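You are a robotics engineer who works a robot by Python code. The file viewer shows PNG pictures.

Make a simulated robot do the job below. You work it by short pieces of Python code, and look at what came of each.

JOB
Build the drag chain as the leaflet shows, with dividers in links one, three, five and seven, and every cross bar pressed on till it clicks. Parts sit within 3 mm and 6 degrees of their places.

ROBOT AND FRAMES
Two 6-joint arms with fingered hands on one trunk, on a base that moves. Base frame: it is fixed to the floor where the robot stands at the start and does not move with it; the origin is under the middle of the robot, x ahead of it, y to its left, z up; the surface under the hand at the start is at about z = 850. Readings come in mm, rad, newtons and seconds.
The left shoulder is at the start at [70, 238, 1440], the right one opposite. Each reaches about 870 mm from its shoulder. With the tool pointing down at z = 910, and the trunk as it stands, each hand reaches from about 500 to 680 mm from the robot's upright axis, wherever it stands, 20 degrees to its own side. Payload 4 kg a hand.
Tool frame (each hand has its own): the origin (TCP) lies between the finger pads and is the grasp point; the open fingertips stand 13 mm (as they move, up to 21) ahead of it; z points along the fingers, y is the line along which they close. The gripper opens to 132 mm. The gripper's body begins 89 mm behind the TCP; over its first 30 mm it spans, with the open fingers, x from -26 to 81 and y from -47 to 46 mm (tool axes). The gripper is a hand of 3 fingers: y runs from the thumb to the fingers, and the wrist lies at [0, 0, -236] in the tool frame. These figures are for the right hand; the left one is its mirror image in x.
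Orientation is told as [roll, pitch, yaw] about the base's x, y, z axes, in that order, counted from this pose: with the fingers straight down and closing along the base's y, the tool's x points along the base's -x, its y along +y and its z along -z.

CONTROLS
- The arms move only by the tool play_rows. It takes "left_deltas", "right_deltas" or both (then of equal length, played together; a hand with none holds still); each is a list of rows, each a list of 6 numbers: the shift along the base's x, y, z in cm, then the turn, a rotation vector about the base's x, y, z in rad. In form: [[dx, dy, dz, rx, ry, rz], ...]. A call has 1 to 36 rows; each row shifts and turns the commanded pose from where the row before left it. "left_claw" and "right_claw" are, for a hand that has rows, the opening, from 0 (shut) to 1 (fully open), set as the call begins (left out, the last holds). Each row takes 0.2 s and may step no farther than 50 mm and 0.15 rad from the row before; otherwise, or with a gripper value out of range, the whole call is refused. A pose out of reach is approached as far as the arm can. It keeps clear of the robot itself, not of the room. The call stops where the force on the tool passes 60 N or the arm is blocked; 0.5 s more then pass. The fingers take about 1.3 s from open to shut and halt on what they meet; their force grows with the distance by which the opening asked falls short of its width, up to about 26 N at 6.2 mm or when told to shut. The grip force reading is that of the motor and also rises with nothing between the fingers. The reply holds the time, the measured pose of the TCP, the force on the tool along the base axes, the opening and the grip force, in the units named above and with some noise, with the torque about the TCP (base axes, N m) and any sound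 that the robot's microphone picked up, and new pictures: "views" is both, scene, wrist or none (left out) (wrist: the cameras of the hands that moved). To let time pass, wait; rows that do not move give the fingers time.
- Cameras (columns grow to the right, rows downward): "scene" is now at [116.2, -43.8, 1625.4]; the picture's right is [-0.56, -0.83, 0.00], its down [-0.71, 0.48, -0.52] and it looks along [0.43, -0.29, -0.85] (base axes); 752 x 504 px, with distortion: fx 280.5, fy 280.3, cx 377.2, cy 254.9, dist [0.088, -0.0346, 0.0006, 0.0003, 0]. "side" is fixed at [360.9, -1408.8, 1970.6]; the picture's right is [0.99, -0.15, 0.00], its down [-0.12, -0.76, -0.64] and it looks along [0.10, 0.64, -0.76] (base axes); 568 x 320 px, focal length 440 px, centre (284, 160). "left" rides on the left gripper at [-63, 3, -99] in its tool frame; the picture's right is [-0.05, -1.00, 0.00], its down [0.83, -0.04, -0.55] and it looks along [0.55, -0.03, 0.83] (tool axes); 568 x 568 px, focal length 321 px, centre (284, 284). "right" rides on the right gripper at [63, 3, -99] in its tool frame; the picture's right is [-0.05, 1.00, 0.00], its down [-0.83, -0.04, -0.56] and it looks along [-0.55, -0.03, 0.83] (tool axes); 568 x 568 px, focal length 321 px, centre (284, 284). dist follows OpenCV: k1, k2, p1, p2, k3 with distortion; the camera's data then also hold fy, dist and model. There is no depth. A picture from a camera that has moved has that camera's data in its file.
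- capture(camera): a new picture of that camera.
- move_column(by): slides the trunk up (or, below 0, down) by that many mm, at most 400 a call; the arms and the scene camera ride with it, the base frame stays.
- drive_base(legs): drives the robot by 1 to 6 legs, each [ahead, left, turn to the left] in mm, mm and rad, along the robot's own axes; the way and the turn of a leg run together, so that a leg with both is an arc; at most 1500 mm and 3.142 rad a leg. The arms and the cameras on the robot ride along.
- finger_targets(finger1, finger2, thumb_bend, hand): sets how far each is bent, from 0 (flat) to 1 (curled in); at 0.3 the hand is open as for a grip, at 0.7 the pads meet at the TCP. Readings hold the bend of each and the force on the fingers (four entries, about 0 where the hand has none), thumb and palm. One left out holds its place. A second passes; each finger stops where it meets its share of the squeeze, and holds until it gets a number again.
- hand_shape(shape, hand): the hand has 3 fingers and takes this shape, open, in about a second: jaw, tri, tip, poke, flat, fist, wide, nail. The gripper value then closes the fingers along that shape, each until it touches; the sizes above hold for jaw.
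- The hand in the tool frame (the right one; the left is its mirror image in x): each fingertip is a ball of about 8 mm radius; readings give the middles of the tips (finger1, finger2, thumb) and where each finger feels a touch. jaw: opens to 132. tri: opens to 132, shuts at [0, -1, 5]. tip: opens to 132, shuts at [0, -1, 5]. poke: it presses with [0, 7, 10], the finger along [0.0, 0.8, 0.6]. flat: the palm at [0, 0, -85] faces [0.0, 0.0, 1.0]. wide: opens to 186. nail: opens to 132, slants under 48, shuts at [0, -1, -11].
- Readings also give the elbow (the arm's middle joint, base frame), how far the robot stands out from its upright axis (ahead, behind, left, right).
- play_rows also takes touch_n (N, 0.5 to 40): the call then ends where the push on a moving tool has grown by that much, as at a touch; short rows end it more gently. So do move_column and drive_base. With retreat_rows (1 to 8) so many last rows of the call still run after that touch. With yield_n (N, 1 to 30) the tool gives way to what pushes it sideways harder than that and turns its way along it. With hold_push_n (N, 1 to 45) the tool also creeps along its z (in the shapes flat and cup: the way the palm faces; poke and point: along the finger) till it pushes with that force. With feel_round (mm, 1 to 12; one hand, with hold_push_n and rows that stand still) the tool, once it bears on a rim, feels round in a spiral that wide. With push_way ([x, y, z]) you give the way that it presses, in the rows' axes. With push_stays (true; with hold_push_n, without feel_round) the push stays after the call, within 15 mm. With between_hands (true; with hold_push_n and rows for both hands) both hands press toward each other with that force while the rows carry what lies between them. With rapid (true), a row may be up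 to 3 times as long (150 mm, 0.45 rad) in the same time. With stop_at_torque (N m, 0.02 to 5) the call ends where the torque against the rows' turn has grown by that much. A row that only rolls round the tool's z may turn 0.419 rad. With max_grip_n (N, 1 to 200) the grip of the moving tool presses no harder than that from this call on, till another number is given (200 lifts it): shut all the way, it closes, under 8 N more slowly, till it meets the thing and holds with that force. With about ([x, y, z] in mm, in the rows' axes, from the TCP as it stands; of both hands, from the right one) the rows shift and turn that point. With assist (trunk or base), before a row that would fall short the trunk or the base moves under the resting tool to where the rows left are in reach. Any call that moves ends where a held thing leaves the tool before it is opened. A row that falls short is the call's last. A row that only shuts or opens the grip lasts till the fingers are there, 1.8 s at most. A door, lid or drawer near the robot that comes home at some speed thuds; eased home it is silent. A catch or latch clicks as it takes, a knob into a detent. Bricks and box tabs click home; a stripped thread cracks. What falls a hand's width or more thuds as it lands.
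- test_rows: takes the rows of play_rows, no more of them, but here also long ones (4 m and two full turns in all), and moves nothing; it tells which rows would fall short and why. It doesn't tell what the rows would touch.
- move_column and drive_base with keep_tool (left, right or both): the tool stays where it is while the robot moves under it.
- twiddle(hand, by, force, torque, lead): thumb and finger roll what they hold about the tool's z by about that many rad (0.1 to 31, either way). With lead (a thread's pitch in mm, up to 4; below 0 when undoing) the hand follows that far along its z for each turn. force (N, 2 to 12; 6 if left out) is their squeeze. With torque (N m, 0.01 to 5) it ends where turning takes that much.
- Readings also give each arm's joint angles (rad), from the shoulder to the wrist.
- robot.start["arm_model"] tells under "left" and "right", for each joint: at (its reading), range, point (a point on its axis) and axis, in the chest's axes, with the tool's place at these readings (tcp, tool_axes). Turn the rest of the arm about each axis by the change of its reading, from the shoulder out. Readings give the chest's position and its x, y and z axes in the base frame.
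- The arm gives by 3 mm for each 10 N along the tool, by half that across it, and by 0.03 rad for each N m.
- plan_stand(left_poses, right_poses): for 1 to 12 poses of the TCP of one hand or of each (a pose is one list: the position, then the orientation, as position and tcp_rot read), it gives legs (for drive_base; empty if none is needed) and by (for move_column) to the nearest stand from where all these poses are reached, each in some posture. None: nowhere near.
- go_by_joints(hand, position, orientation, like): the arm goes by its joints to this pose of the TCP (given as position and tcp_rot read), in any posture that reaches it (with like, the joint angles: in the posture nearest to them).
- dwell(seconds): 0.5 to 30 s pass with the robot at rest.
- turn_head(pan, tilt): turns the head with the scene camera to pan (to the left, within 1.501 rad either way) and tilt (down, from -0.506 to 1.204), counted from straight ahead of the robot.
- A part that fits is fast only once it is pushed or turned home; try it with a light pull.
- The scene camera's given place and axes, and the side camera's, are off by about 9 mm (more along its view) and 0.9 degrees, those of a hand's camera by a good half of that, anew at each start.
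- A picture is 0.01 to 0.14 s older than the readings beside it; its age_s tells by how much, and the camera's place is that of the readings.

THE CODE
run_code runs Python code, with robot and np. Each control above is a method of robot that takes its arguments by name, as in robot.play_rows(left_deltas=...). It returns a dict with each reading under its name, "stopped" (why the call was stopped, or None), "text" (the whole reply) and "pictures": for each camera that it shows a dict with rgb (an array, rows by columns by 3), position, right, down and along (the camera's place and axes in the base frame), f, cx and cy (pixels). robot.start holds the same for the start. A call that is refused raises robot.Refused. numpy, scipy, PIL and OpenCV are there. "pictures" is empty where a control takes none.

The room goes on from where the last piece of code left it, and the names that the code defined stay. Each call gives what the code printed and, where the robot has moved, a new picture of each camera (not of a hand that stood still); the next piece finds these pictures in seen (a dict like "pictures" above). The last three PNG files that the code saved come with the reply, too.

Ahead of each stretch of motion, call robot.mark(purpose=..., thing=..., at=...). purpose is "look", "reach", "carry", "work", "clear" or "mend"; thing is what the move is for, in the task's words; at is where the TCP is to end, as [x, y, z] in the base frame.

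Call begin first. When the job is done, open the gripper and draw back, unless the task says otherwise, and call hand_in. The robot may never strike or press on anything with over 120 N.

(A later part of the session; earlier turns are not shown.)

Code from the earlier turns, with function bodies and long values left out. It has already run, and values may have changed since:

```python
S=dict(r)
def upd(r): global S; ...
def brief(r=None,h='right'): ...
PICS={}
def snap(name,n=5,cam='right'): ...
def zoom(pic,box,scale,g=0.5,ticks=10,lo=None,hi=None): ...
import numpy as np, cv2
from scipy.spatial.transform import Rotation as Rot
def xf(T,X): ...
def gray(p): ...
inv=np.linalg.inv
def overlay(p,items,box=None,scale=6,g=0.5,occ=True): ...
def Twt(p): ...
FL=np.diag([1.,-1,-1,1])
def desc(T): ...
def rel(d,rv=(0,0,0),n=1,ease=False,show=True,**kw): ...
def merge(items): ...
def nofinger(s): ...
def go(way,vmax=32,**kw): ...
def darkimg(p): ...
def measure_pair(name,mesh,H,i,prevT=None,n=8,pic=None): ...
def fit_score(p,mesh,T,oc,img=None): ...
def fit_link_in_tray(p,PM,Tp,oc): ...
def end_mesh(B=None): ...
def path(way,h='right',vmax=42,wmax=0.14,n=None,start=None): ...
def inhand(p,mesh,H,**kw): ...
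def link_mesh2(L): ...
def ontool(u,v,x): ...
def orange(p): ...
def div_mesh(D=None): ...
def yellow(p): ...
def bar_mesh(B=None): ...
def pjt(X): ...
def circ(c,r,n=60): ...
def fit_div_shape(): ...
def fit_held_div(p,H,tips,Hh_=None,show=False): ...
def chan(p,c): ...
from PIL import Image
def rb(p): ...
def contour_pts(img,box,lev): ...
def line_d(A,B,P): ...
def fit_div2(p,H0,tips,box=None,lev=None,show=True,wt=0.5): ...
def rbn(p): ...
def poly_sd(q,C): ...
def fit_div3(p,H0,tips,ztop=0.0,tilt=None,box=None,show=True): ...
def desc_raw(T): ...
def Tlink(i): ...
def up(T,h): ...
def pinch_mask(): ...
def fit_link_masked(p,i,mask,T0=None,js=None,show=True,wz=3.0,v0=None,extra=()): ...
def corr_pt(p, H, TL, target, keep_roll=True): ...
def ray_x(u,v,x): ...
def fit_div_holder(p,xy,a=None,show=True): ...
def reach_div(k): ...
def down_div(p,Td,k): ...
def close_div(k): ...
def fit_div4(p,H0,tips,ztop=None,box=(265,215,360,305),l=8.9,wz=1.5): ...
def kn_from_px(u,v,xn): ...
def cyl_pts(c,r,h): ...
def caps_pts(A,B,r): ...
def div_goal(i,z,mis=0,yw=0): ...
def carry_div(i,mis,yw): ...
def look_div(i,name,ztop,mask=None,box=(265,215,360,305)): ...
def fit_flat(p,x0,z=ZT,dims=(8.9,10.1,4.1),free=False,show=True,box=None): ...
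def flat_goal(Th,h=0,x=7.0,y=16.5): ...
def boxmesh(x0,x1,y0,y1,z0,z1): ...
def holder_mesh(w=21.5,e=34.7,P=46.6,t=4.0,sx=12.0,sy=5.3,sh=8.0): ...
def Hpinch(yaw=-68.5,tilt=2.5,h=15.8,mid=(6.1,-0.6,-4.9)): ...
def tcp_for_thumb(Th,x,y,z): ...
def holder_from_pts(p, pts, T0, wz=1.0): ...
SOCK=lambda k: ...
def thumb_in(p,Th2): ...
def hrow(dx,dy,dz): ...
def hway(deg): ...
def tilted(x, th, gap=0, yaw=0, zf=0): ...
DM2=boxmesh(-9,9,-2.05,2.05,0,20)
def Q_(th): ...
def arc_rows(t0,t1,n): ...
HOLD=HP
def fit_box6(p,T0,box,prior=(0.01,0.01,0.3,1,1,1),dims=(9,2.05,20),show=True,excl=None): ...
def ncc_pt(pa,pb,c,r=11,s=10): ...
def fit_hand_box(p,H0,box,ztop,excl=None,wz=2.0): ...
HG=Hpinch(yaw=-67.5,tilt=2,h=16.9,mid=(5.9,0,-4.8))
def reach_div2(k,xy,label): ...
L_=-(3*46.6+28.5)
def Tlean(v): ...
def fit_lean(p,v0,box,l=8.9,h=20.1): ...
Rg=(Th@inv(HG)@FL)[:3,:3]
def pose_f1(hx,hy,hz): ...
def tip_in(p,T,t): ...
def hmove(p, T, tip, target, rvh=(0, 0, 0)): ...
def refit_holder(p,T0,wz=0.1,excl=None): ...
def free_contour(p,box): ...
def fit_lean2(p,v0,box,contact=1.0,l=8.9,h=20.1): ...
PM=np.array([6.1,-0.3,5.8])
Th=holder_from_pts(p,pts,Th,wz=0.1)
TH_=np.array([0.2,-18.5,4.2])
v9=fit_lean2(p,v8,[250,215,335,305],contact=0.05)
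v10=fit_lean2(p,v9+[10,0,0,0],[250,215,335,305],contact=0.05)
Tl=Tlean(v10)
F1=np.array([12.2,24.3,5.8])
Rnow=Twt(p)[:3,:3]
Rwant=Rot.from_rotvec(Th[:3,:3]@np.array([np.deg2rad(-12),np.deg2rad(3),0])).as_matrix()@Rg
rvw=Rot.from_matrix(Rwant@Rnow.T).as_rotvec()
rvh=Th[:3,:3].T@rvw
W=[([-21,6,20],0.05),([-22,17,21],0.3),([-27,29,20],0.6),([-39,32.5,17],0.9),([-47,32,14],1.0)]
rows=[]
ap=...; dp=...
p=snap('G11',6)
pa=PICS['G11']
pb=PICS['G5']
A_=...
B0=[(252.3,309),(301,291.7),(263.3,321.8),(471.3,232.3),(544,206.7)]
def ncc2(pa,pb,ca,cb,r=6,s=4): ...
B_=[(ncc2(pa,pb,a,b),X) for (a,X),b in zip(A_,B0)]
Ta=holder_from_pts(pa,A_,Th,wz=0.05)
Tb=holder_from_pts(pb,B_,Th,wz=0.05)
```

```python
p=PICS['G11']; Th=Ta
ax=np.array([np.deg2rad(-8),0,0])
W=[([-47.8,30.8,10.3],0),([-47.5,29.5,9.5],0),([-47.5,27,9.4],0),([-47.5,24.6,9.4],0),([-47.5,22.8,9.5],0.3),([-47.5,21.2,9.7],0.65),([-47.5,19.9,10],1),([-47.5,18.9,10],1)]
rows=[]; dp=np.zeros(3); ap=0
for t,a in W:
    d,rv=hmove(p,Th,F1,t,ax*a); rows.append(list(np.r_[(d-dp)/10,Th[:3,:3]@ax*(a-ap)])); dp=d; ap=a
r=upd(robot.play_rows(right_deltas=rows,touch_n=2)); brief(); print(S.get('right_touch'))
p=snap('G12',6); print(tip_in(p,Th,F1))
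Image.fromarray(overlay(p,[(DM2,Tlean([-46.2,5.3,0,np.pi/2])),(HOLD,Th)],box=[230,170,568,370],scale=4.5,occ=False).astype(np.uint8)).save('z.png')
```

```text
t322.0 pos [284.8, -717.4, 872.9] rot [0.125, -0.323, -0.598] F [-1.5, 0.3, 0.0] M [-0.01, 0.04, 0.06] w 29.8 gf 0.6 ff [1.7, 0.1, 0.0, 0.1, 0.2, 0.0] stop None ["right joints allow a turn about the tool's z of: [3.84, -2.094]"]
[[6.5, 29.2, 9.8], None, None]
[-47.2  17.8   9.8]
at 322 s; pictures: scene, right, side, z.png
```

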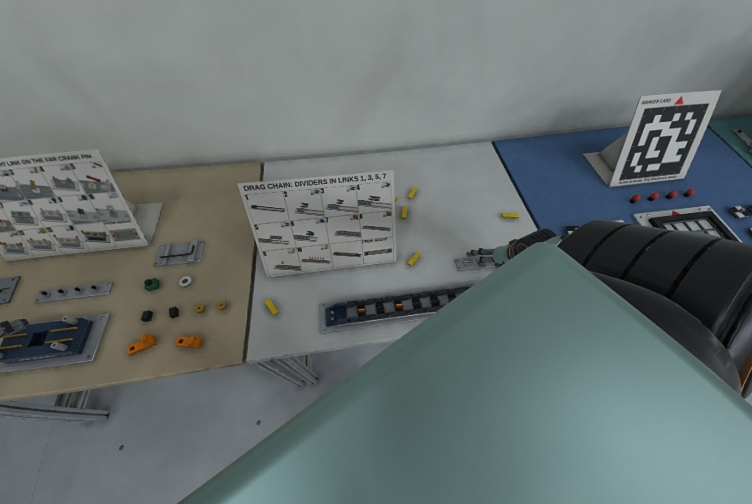

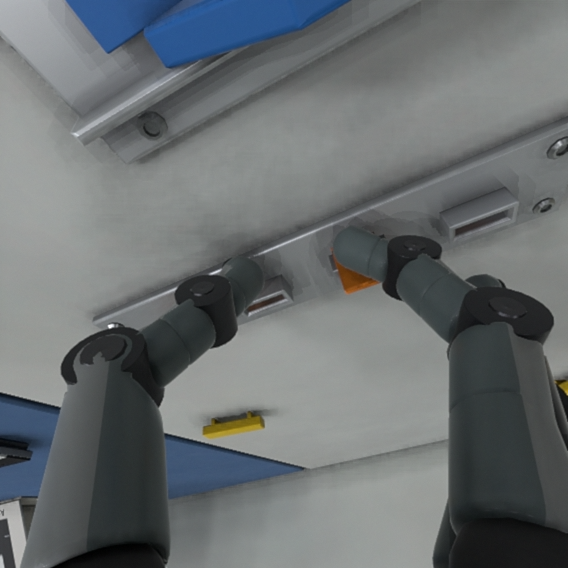

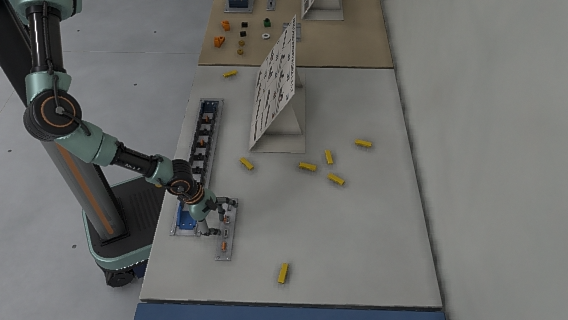

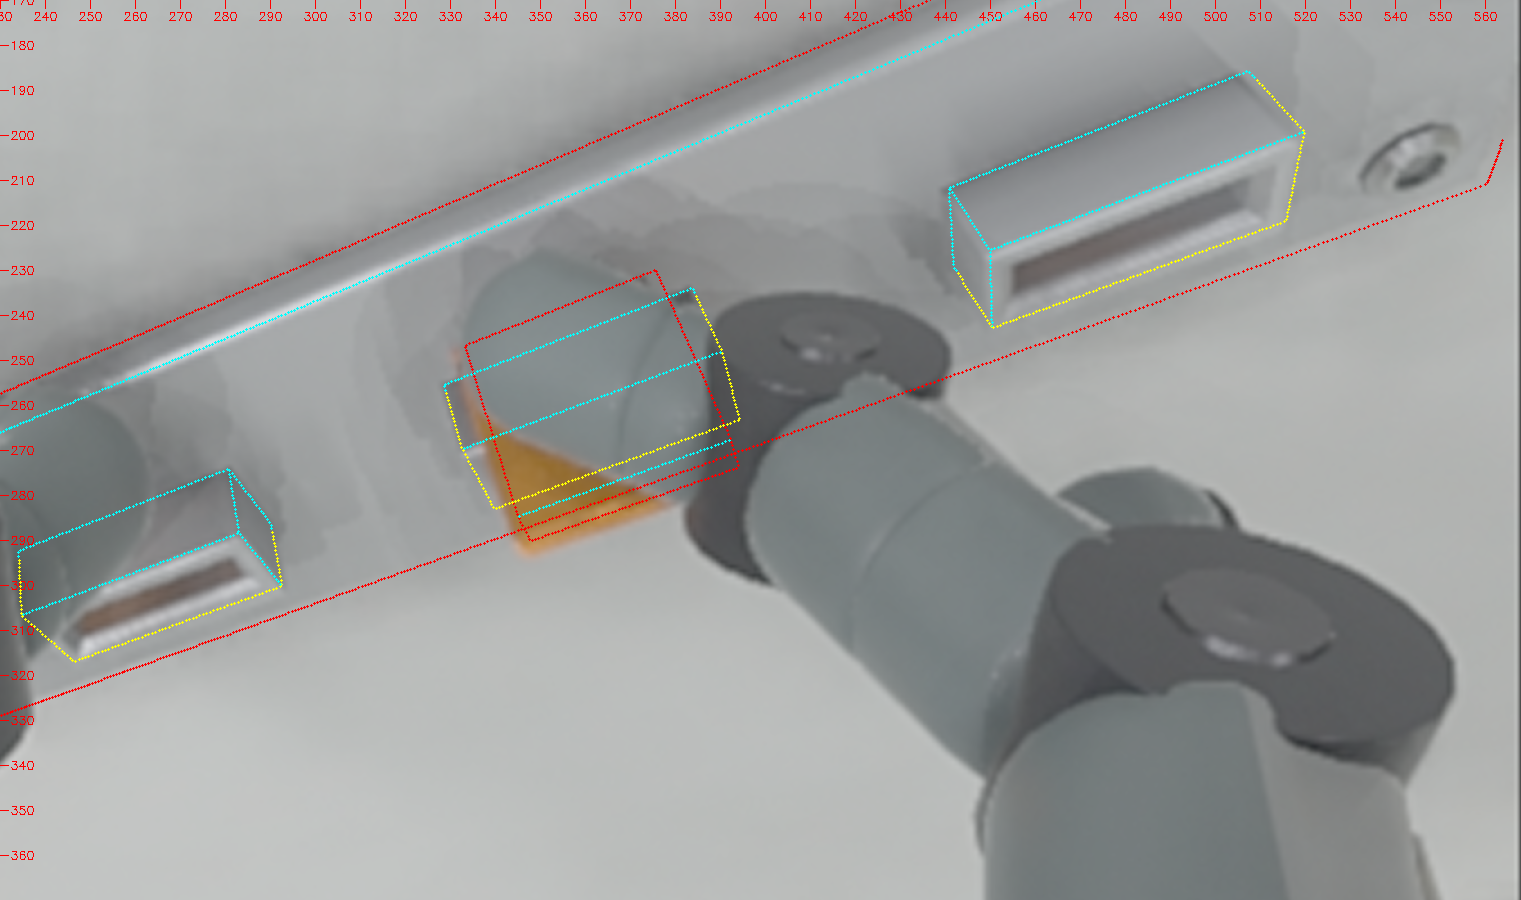

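```python
r=upd(robot.play_rows(right_deltas=[hrow(0,0.6,0),hrow(0,0.8,0),hrow(0,1.4,0.3),hrow(0.5,2.6,1.0)])); brief()
p=snap('G13',5); print(tip_in(p,Th,F1))
v13=fit_lean2(p,[-47,5.5,0.0,1.5],[322,235,395,320],contact=0.5)
Image.fromarray(overlay(p,[(DM2,Tlean(v13)),(HOLD,Th)],box=[240,190,560,370],scale=4.5,occ=False).astype(np.uint8)).save('z2.png')
```

```text
t323.2 pos [282.1, -715.8, 872.2] rot [0.125, -0.323, -0.598] F [-0.1, 0.7, 0.2] M [0.01, 0.01, 0.02] w 30.3 gf 0.1 ff [0.0, 0.0, 0.0, 0.0, 0.1, 0.0] stop None ["right joints allow a turn about the tool's z of: [3.84, -2.094]"]
[-47.4  22.3  12.1]
lean [-48.2   4.4] [ 1.9 91.3] rms 0.19 gap -1.0 127
at 323 s; pictures: scene, right, side, z2.png
```

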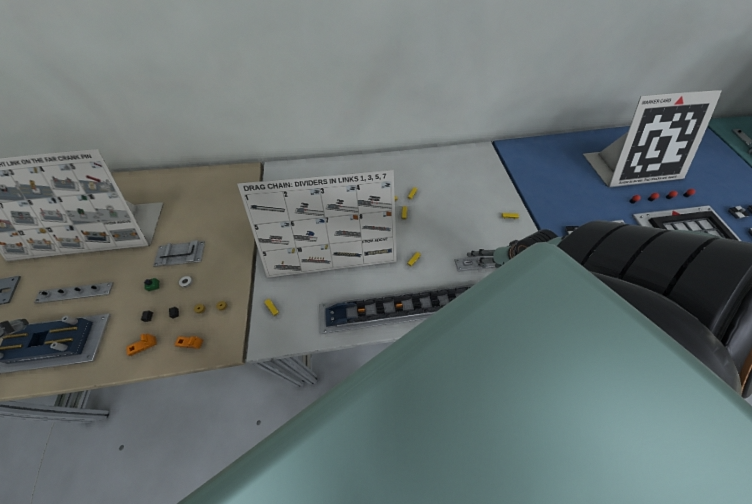

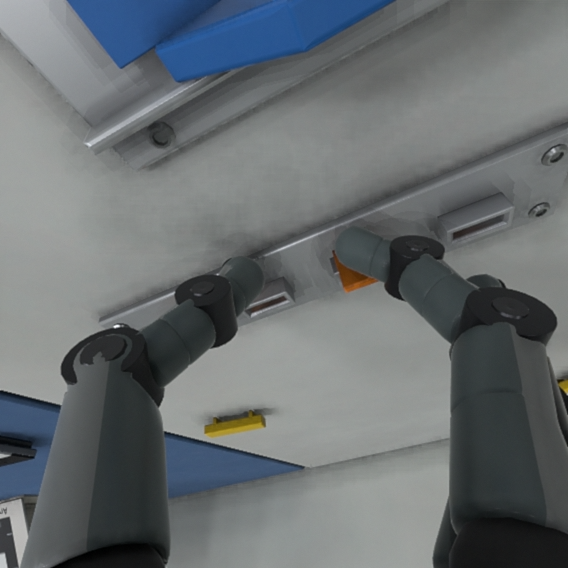

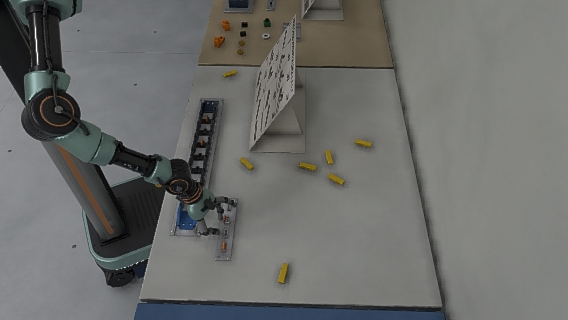

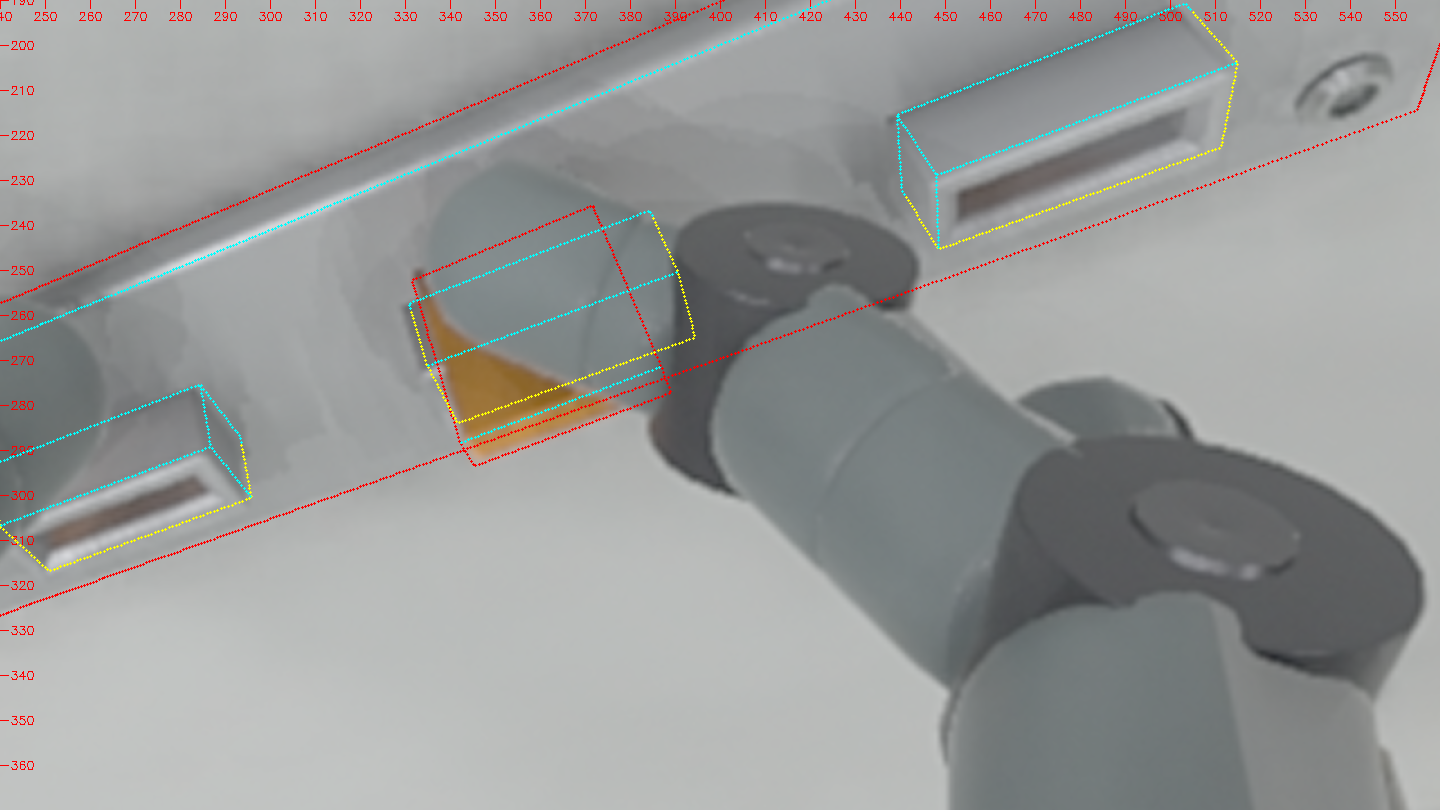

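```python
p=PICS['G13']
Rnow=Twt(p)[:3,:3]; rvw=Rot.from_matrix(Rg@Rnow.T).as_rotvec(); rvh=Th[:3,:3].T@rvw; print(np.rad2deg(rvh), tip_in(p,Th,PM))
W=[([-68,28.5,14.5],0.1),([-60,28.5,17],0.4),([-52,26,17.5],0.72),([-49.5,21,17.5],1),([-49.4,14,17.2],1),([-49.4,9.5,17],1),([-49.4,7.8,16.8],1)]
rows=[]; dp=np.zeros(3); ap=0
for t,a in W:
    d,rv=hmove(p,Th,PM,t,rvh*a); rows.append(list(np.r_[(d-dp)/10,rvw*(a-ap)])); dp=d; ap=a
r=upd(robot.play_rows(right_deltas=rows,touch_n=2.5)); brief(); print(S.get('right_touch'))
p=snap('G14',6)
v14=fit_lean2(p,[-47.7,5.3,0,1.55],[250,215,335,305],contact=0.05); Tl=Tlean(v14)
for nm,t in [('PM',PM),('f1',[12,24.5,5.5]),('th',TH_)]: print(nm,tip_in(p,Th,t),tip_in(p,Tl,t))
print(desc(FL@inv(Twt(p))@Tl))
Image.fromarray(np.hstack([zoom(PICS[k],[230,200,360,310],6) for k in ['W0g','G14']]).astype(np.uint8)).save('z.png')
Image.fromarray(overlay(p,[(DM2,Tl),(HOLD,Th)],box=[40,100,540,360],scale=3,occ=False).astype(np.uint8)).save('z2.png')
```

```text
[19.89 -2.67  0.29] [-72.5  25.8  11.1]
t325.6 pos [305.0, -696.5, 878.3] rot [0.031, 0.016, -0.581] F [0.3, 0.0, -0.2] M [0.01, -0.01, 0.02] w 30.2 gf 0.0 ff [0.1, 0.0, 0.0, 0.0, 0.1, 0.0] stop None ["right joints allow a turn about the tool's z of: [4.014, -1.745]"]
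None
lean [-47.1   6.1] [-0.3 89.7] rms 0.15 gap 0.8 122
PM [-47.8   8.4  17.6] [-0.7  0.3 17.6]
f1 [-22.6   4.3  18.7] [24.5 -3.7 18.7]
th [-66.9   9.9  18.6] [-19.8   1.7  18.6]
[  5.99   0.13 -23.41   0.32   1.86 -67.68]
at 326 s; pictures: scene, right, side, z.png, z2.png
```

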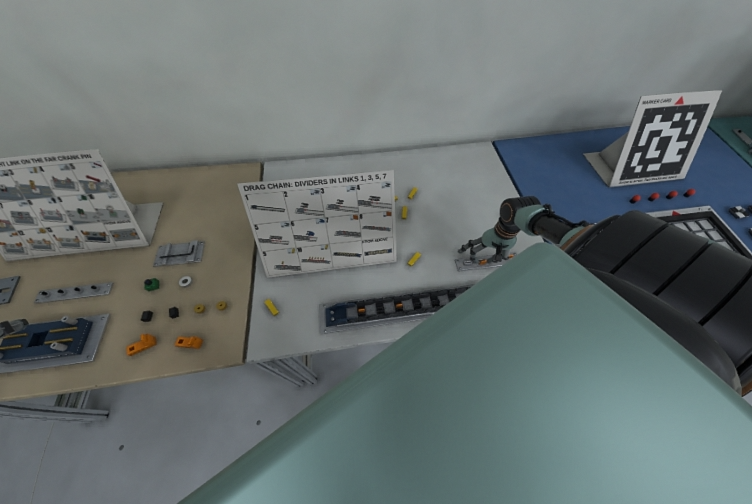

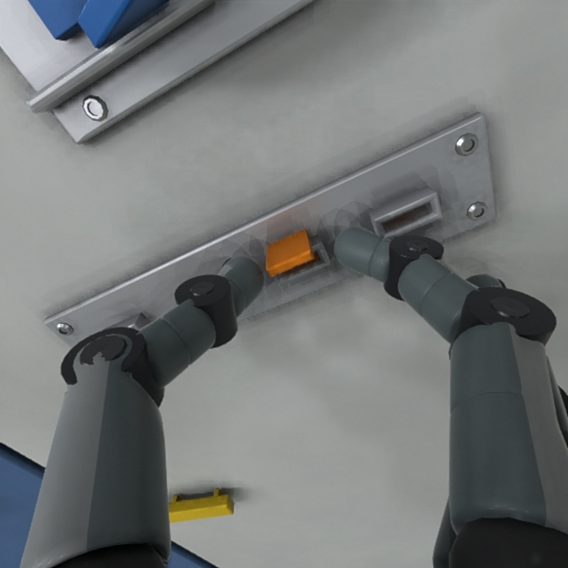

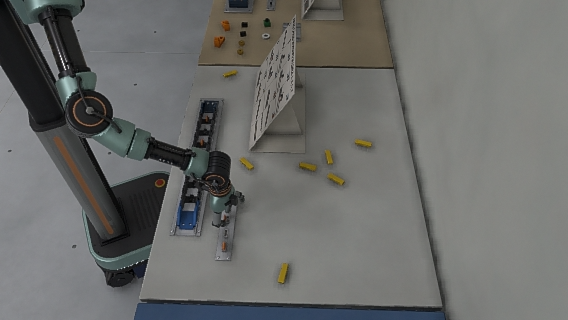

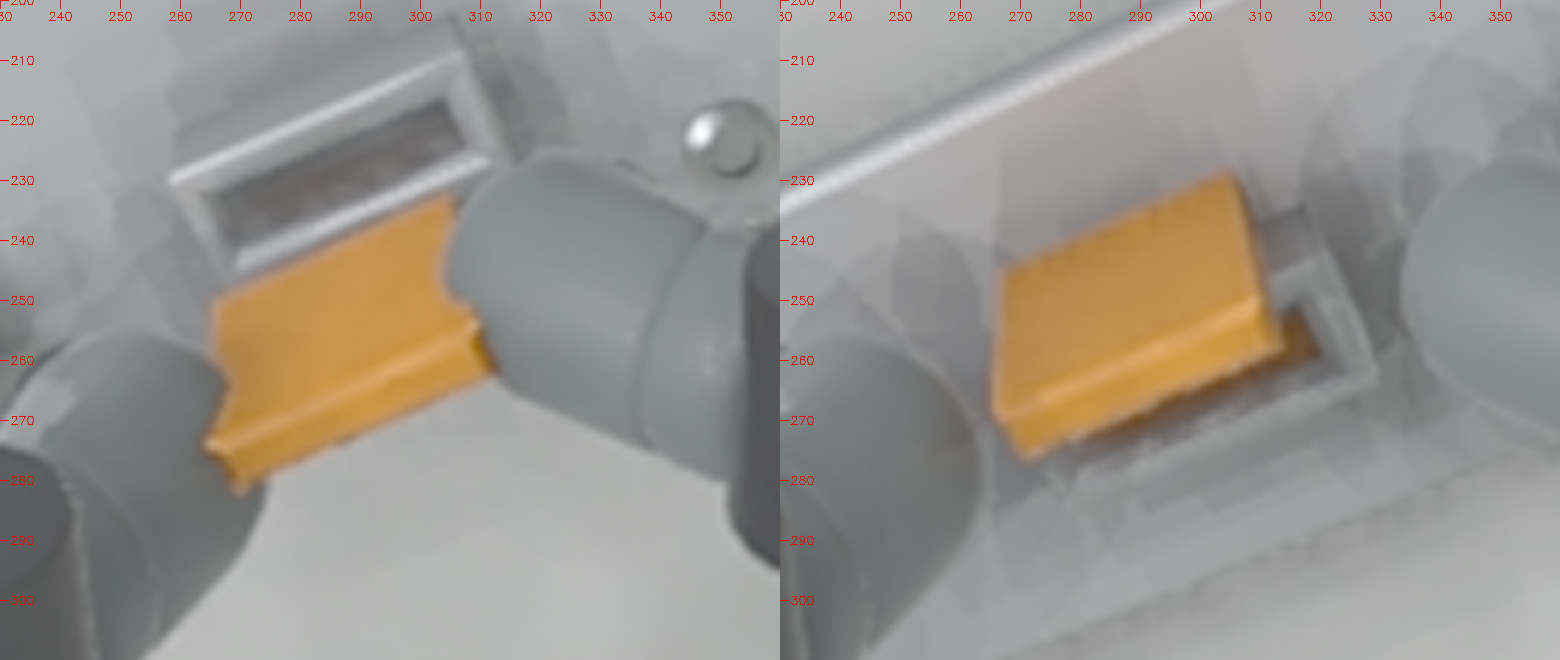

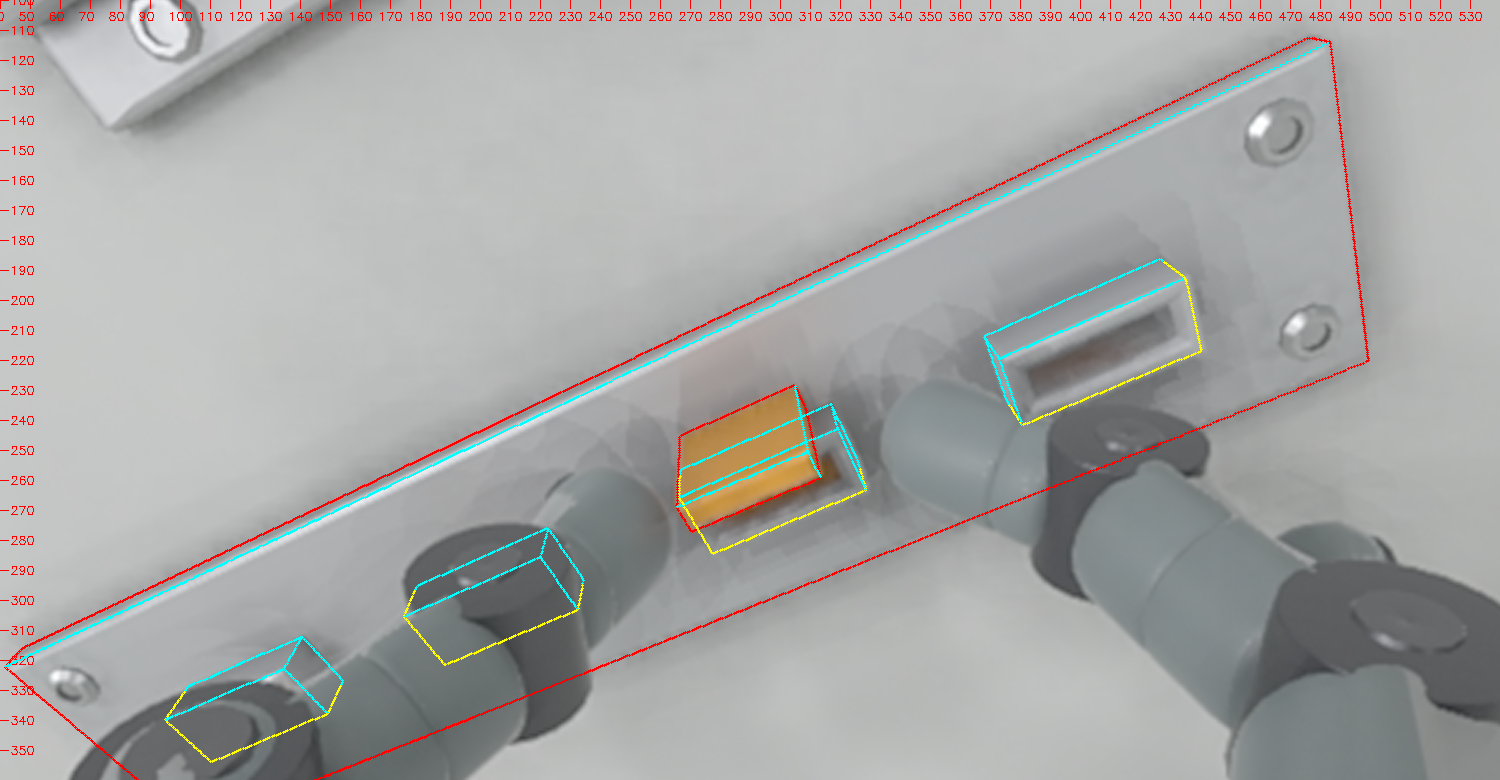

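```python
print(xf(FL@inv(Twt(p))@Tl,np.array([[0,0,20.1]])))
r=upd(robot.play_rows(right_deltas=[hrow(0.3,0.2,-2.2)],touch_n=2)); brief()
p=snap('G15',6)
v15=fit_lean2(p,v14,[250,215,335,305],contact=0.05); Tl=Tlean(v15)
print(desc(FL@inv(Twt(p))@Tl))
def two(a,b,box=[240,215,340,300],sc=8):
    A=zoom(PICS[a],box,sc); B=zoom(PICS[b],box,sc)
    C,_=free_contour(PICS[a],[250,215,335,305])
    for c in C[::2]: cv2.circle(B,tuple(((c-box[:2])*sc).round().astype(int).tolist()),1,(0,0,255),-1)
    Image.fromarray(np.hstack([A,B]).astype(np.uint8)).save('z.png')
two('W0g','G15')
Image.fromarray(np.hstack([zoom(p,[x-12,y-12,x+12,y+12],12,0.8,ticks=5) for x,y in [(469,145),(480,212),(61,331)]]).astype(np.uint8)).save('z2.png')
```

```text
[[ 6.13 -0.52 -3.32]]
t326.2 pos [304.7, -697.1, 874.6] rot [0.032, 0.014, -0.583] F [-0.4, 0.3, 0.7] M [0.01, 0.03, 0.0] w 30.2 gf 0.1 ff [0.0, 0.1, 0.0, 0.0, 0.0, 0.0] stop None ["right joints allow a turn about the tool's z of: [4.014, -1.745]"]
lean [-47.7   7.3] [-0.1 90.5] rms 0.22 gap 2.1 106
[  6.91   0.48 -18.6   -0.52   1.88 -67.49]
at 326 s; pictures: scene, side, z.png, z2.png
```

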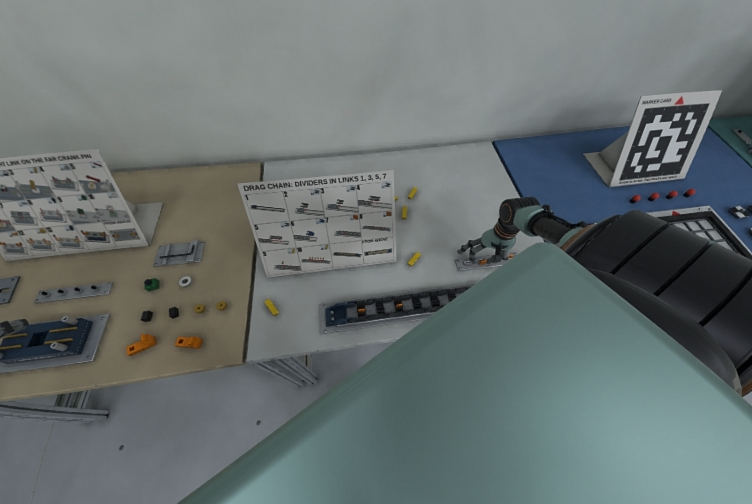

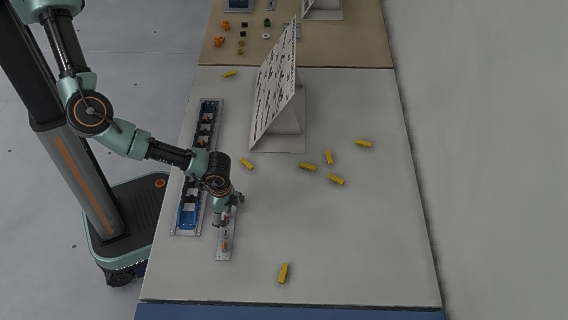

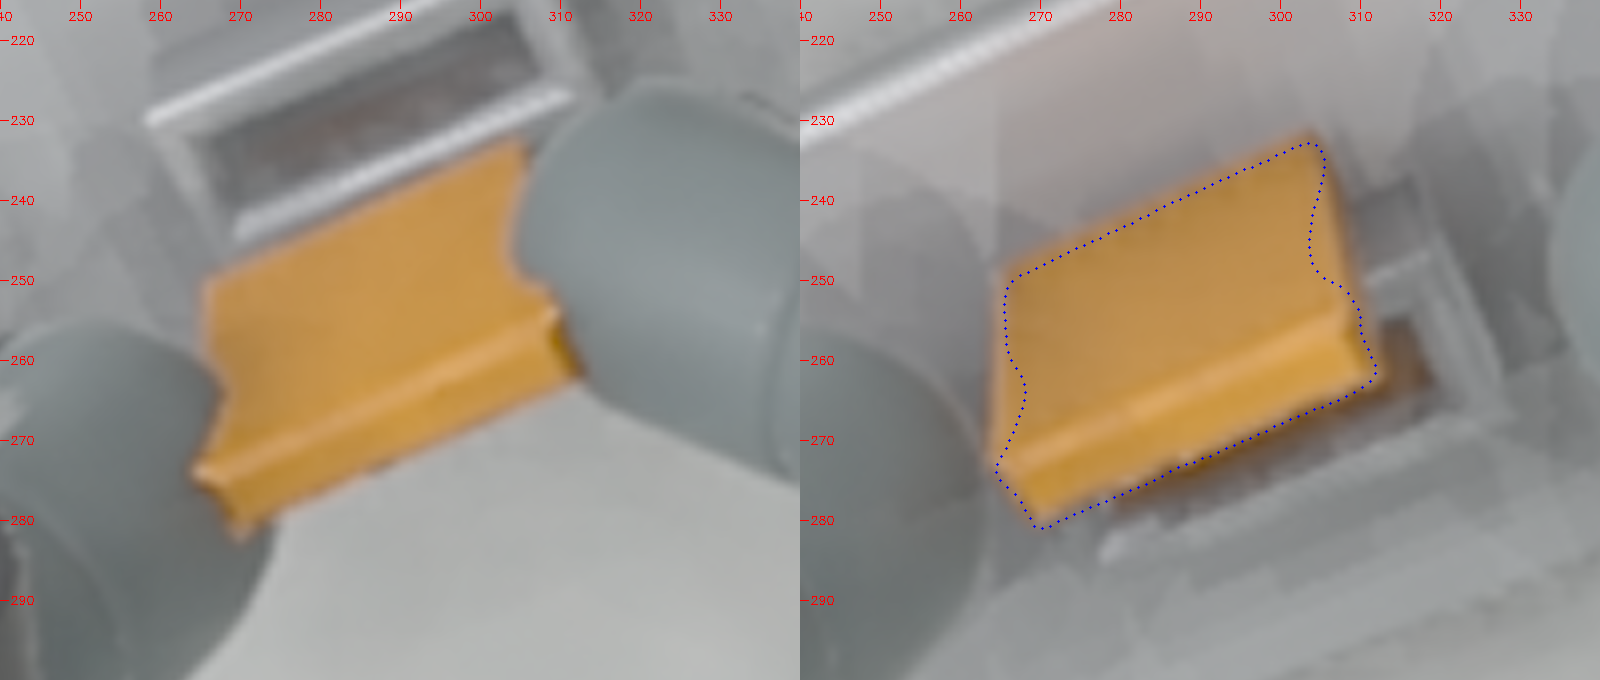

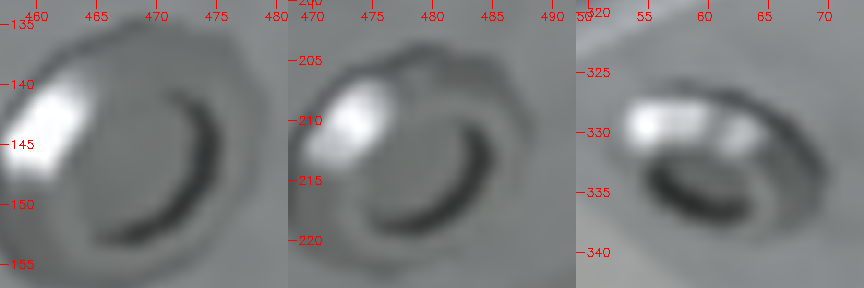

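```python
p=PICS['G15']
Tb=holder_from_pts(p,[((469,147),(28.5,13.85,1.5)),((479.5,214),(28.5,-13.85,1.5)),((60,333.5),(L_,13.85,1.5))],Th,wz=0.05)
Th=Tb; v15=fit_lean2(p,v14,[250,215,335,305],contact=0.05); Tl=Tlean(v15); H=FL@inv(Twt(p))@Tl
print(desc(H),xf(H,np.array([[0,0,20.1]])),tip_in(p,Tl,PM),tip_in(p,Tl,[12.4,14.5,6.8]),tip_in(p,Tl,[0,-14.5,5]))
# the same estimate for the grasp that held, pushed along the ray to the holder-based depth
for zt in (0.5,1.6,2.5): fit_div4(PICS['W0g'],HG,[[12.4,14.5,6.8],[0,0,0],[0,-14.5,5]],ztop=zt,box=(245,215,340,305))
```

```text
holder [-1.07  0.37 -2.97  0.  ] [ 0.3  0.4 -0.3 -0.5 -0.1  0.  -0.1  0.2]
lean [-47.4   5.7] [-0.6 89.6] rms 0.19 gap 0.4 106
[  5.43   0.74 -21.5    0.38   1.88 -67.89] [[ 5.56  0.08 -1.42]] [ 0.1  0.6 15.7] [16.3  0.8 15.2] [-15.3   0.2  16. ]
held [  5.74   0.35 -19.67  -2.45   3.04 -66.88] n 197 med 0.09 tips [[15.6, -0.3, 13.7], [-16.0, -0.3, 13.8]] top [ 7.  -0.3  0.5]
held [  6.29   0.29 -18.57  -2.88   3.42 -67.05] n 197 med 0.09 tips [[15.3, -0.8, 12.7], [-16.3, -0.9, 12.6]] top [ 7.7 -0.4  1.6]
held [  6.77   0.18 -17.66  -3.22   3.52 -67.11] n 197 med 0.09 tips [[15.0, -1.2, 11.8], [-16.6, -1.3, 11.6]] top [ 8.3 -0.5  2.5]
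at 326 s; pictures: none, as the robot has not moved
```

```python
r=upd(robot.finger_targets(finger1=0.638,hand='right')); print(S['right_fingertips'],S.get('right_touch'))
r=upd(robot.finger_targets(finger1=0.70,thumb_bend=0.672,hand='right')); brief(); print(S['right_fingertips'],S.get('right_touch'),S.get('right_bend'))
p=snap('G16',6); two('W0g','G16')
```

```text
[[12.2, 20.4, 4.3], [-11.2, 75.7, 4.5], [0.5, -18.7, 3.5]] None
t328.1 pos [305.5, -696.8, 876.1] rot [0.03, 0.011, -0.581] F [-0.5, 1.0, 1.2] M [0.02, -0.01, -0.04] w 17.4 gf 1.7 ff [2.4, 0.0, 0.1, 0.0, 1.5, 0.0] stop None []
[[12.2, 15.7, 8.6], [-11.2, 75.7, 4.5], [0.1, -14.8, 4.3]] [[8.6, 11.4, 9.0], None, [3.4, -6.8, 4.4]] [0.64, 0.28, 0.67]
at 328 s; pictures: scene, right, side, z.png
```

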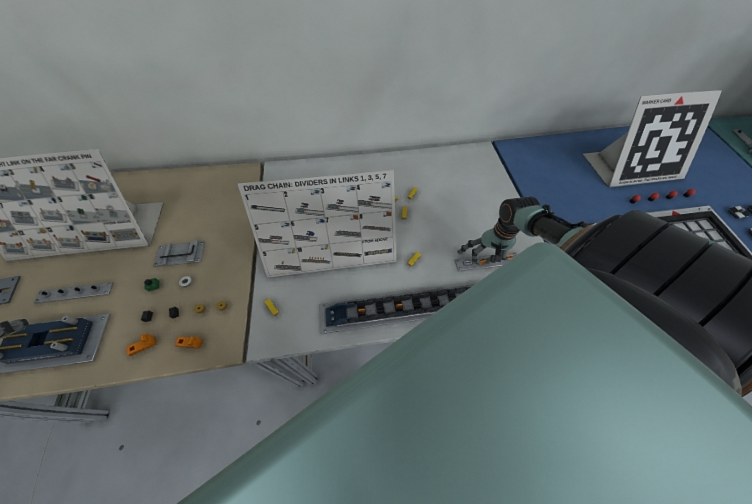

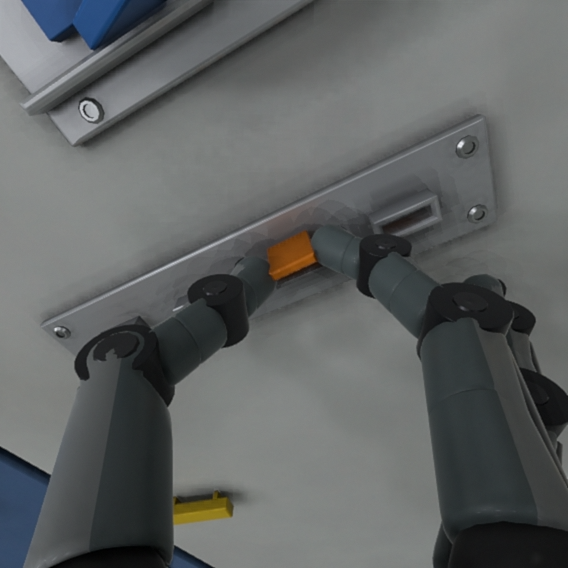

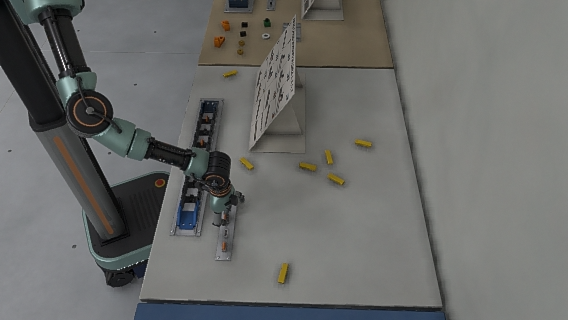

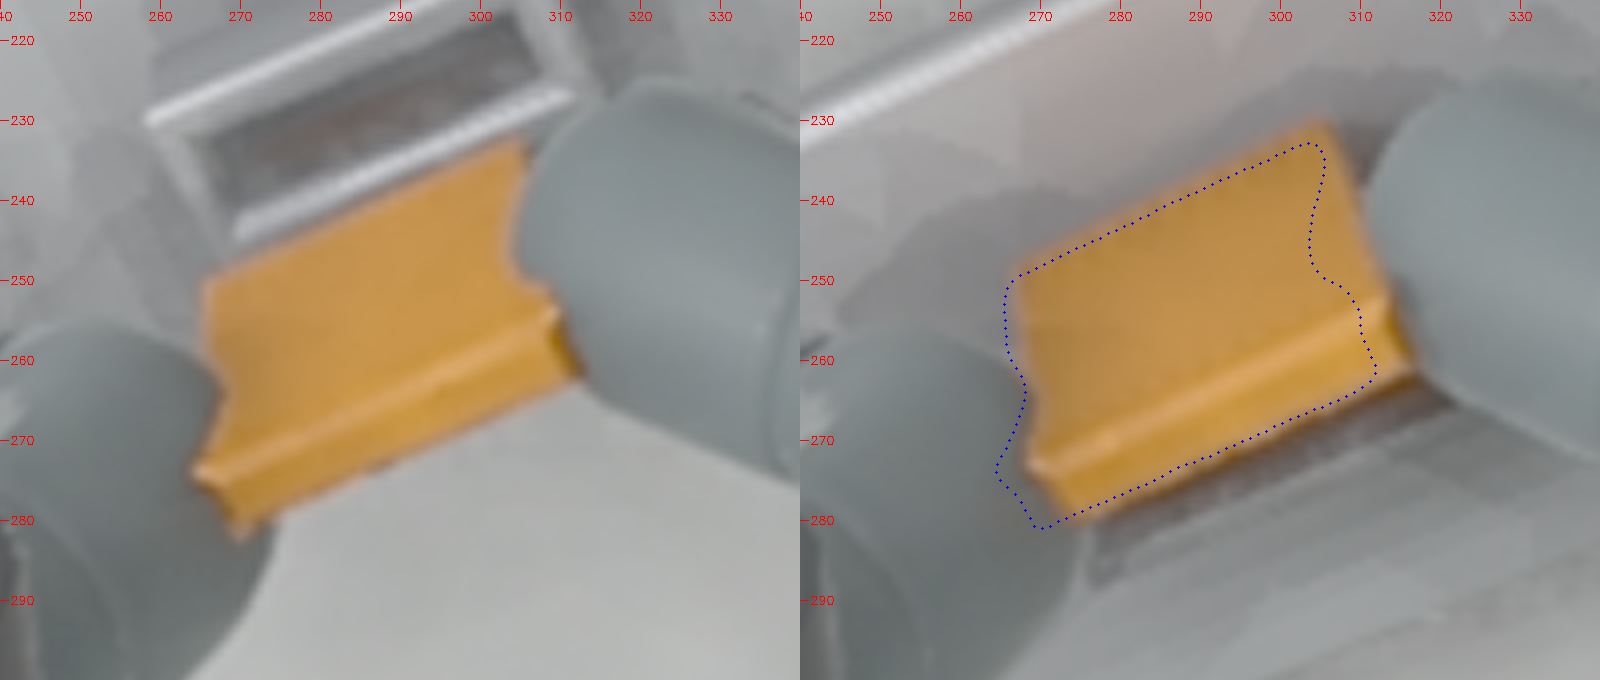

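```python
r=upd(robot.play_rows(right_deltas=[[0,0,0.08,0,0,0],[0,0,0.08,0,0,0]])); brief(); print(S['right_fingertips'],S.get('right_touch'),S.get('right_bend'))
r=upd(robot.finger_targets(finger1=0.70,thumb_bend=0.672,hand='right')); brief(); print(S['right_fingertips'],S.get('right_touch'),S.get('right_bend'))
p=snap('G17',6); two('W0g','G17')
H,im=fit_div4(p,HG,S['right_fingertips'],ztop=0.5,box=(245,215,340,305))
```

```text
t329.0 pos [305.1, -695.8, 876.8] rot [0.03, 0.011, -0.581] F [-0.1, 0.4, 0.6] M [-0.01, -0.01, 0.0] w 17.3 gf 2.3 ff [2.0, 0.0, 0.0, 0.0, 1.6, 0.1] stop None ["right joints allow a turn about the tool's z of: [4.014, -1.745]"]
[[12.2, 15.7, 8.6], [-11.2, 75.7, 4.5], [0.1, -14.8, 4.3]] [[8.9, 10.4, 7.7], None, [3.5, -6.4, 5.2]] [0.64, 0.28, 0.67]
t329.8 pos [304.3, -696.7, 879.0] rot [0.032, 0.014, -0.579] F [-0.7, -0.1, 1.3] M [0.04, 0.0, 0.04] w 16.1 gf 4.1 ff [4.9, 0.1, 0.0, 0.0, 3.4, 0.1] stop None []
[[11.3, 14.2, 7.7], [-11.2, 75.7, 4.5], [-0.2, -14.6, 5.2]] [[9.6, 10.1, 9.3], None, [2.7, -8.1, 5.6]] [0.65, 0.28, 0.68]
held [  7.39   1.21 -19.75   0.42   3.44 -66.99] n 219 med 0.1 tips [[15.0, -2.3, 13.0], [-16.1, -1.7, 13.6]] top [7.7 0.  0.4]
at 330 s; pictures: scene, side, z.png
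```

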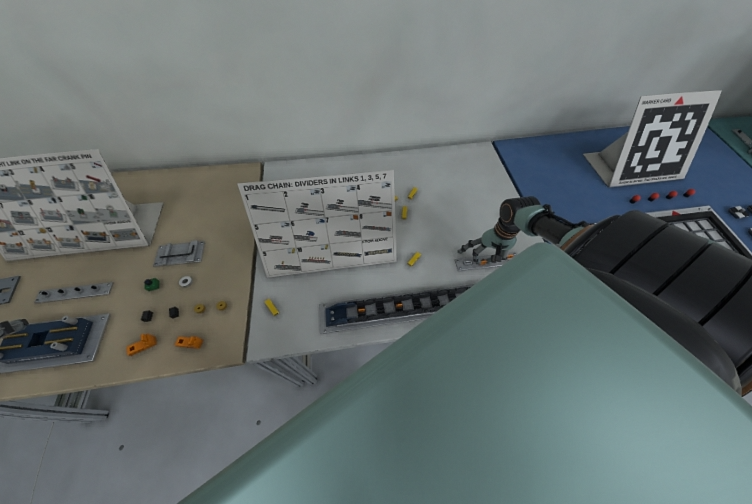

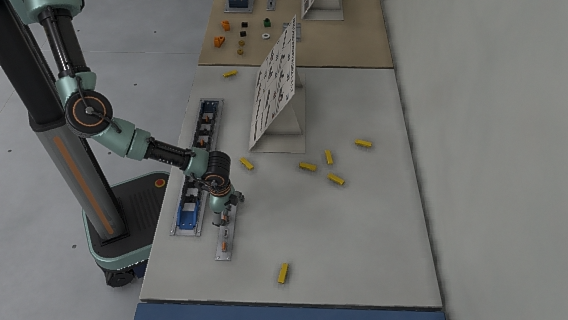

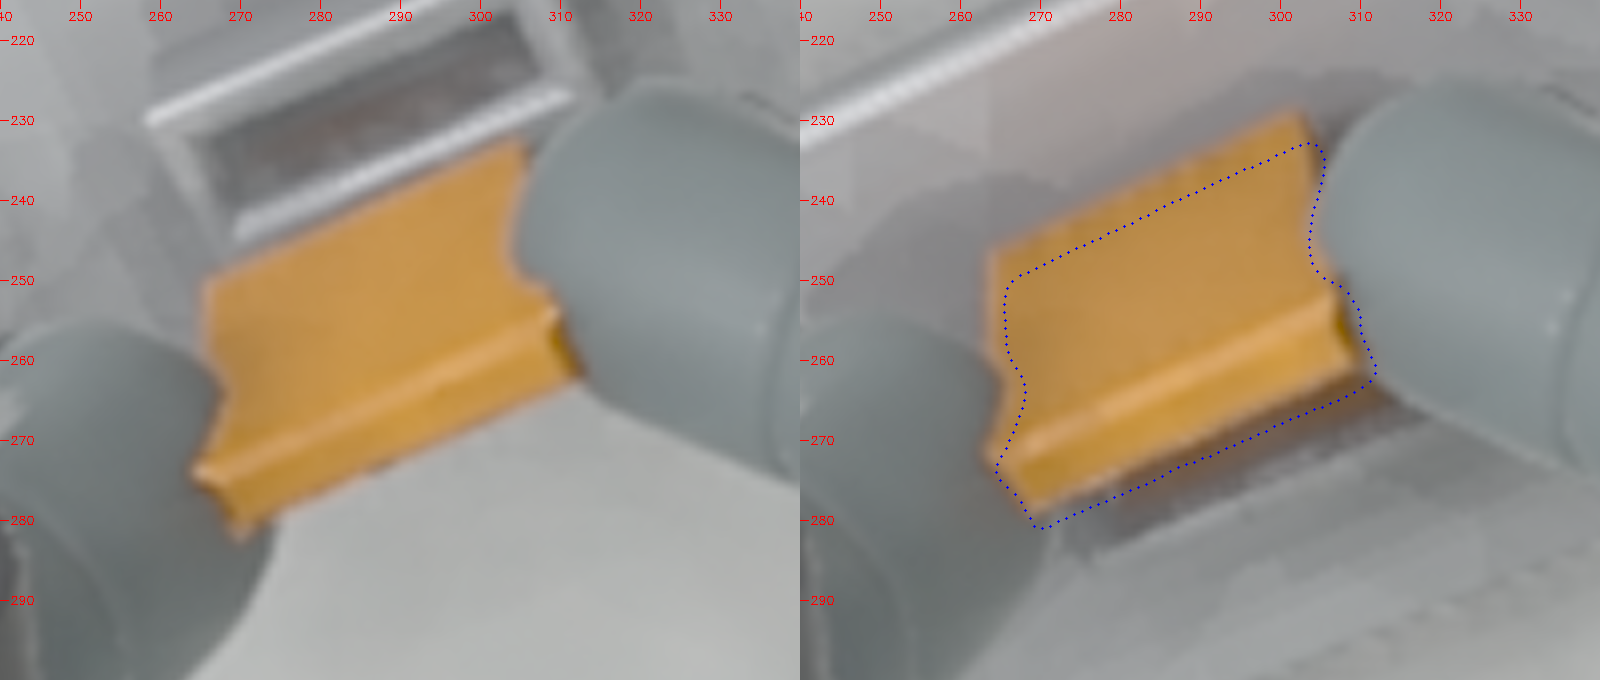

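```python
r=rel([0,0,14],n=4,ease=True); print(S['right_fingertips'],S.get('right_touch'))
p=snap('G18',8); two('W0g','G18')
Hd,im=fit_div4(p,HG,S['right_fingertips'],ztop=-0.3,box=(245,215,340,305))
Image.fromarray(np.hstack([zoom(PICS[k],[250,220,330,290],8) for k in ['W0g','W2g','G18']]).astype(np.uint8)).save('z2.png')
```

```text
t330.9 pos [304.6, -696.7, 890.4] rot [0.031, 0.013, -0.581] F [0.4, 0.2, 0.4] M [0.0, 0.02, 0.01] w 16.4 gf 3.0 ff [3.2, 0.0, 0.0, 0.1, 3.2, 0.0] stop None ["right joints allow a turn about the tool's z of: [4.014, -1.745]"]
[[11.3, 14.2, 7.7], [-11.2, 75.7, 4.5], [-0.2, -14.6, 5.2]] [[9.2, 9.4, 7.4], None, [2.9, -8.2, 5.8]]
held [  6.7    1.41 -20.45  -0.26   5.55 -66.86] n 217 med 0.08 tips [[14.9, -2.0, 14.2], [-16.2, -1.2, 13.7]] top [ 7.5 -0.4 -0.3]
at 331 s; pictures: scene, right, side, z.png, z2.png
```

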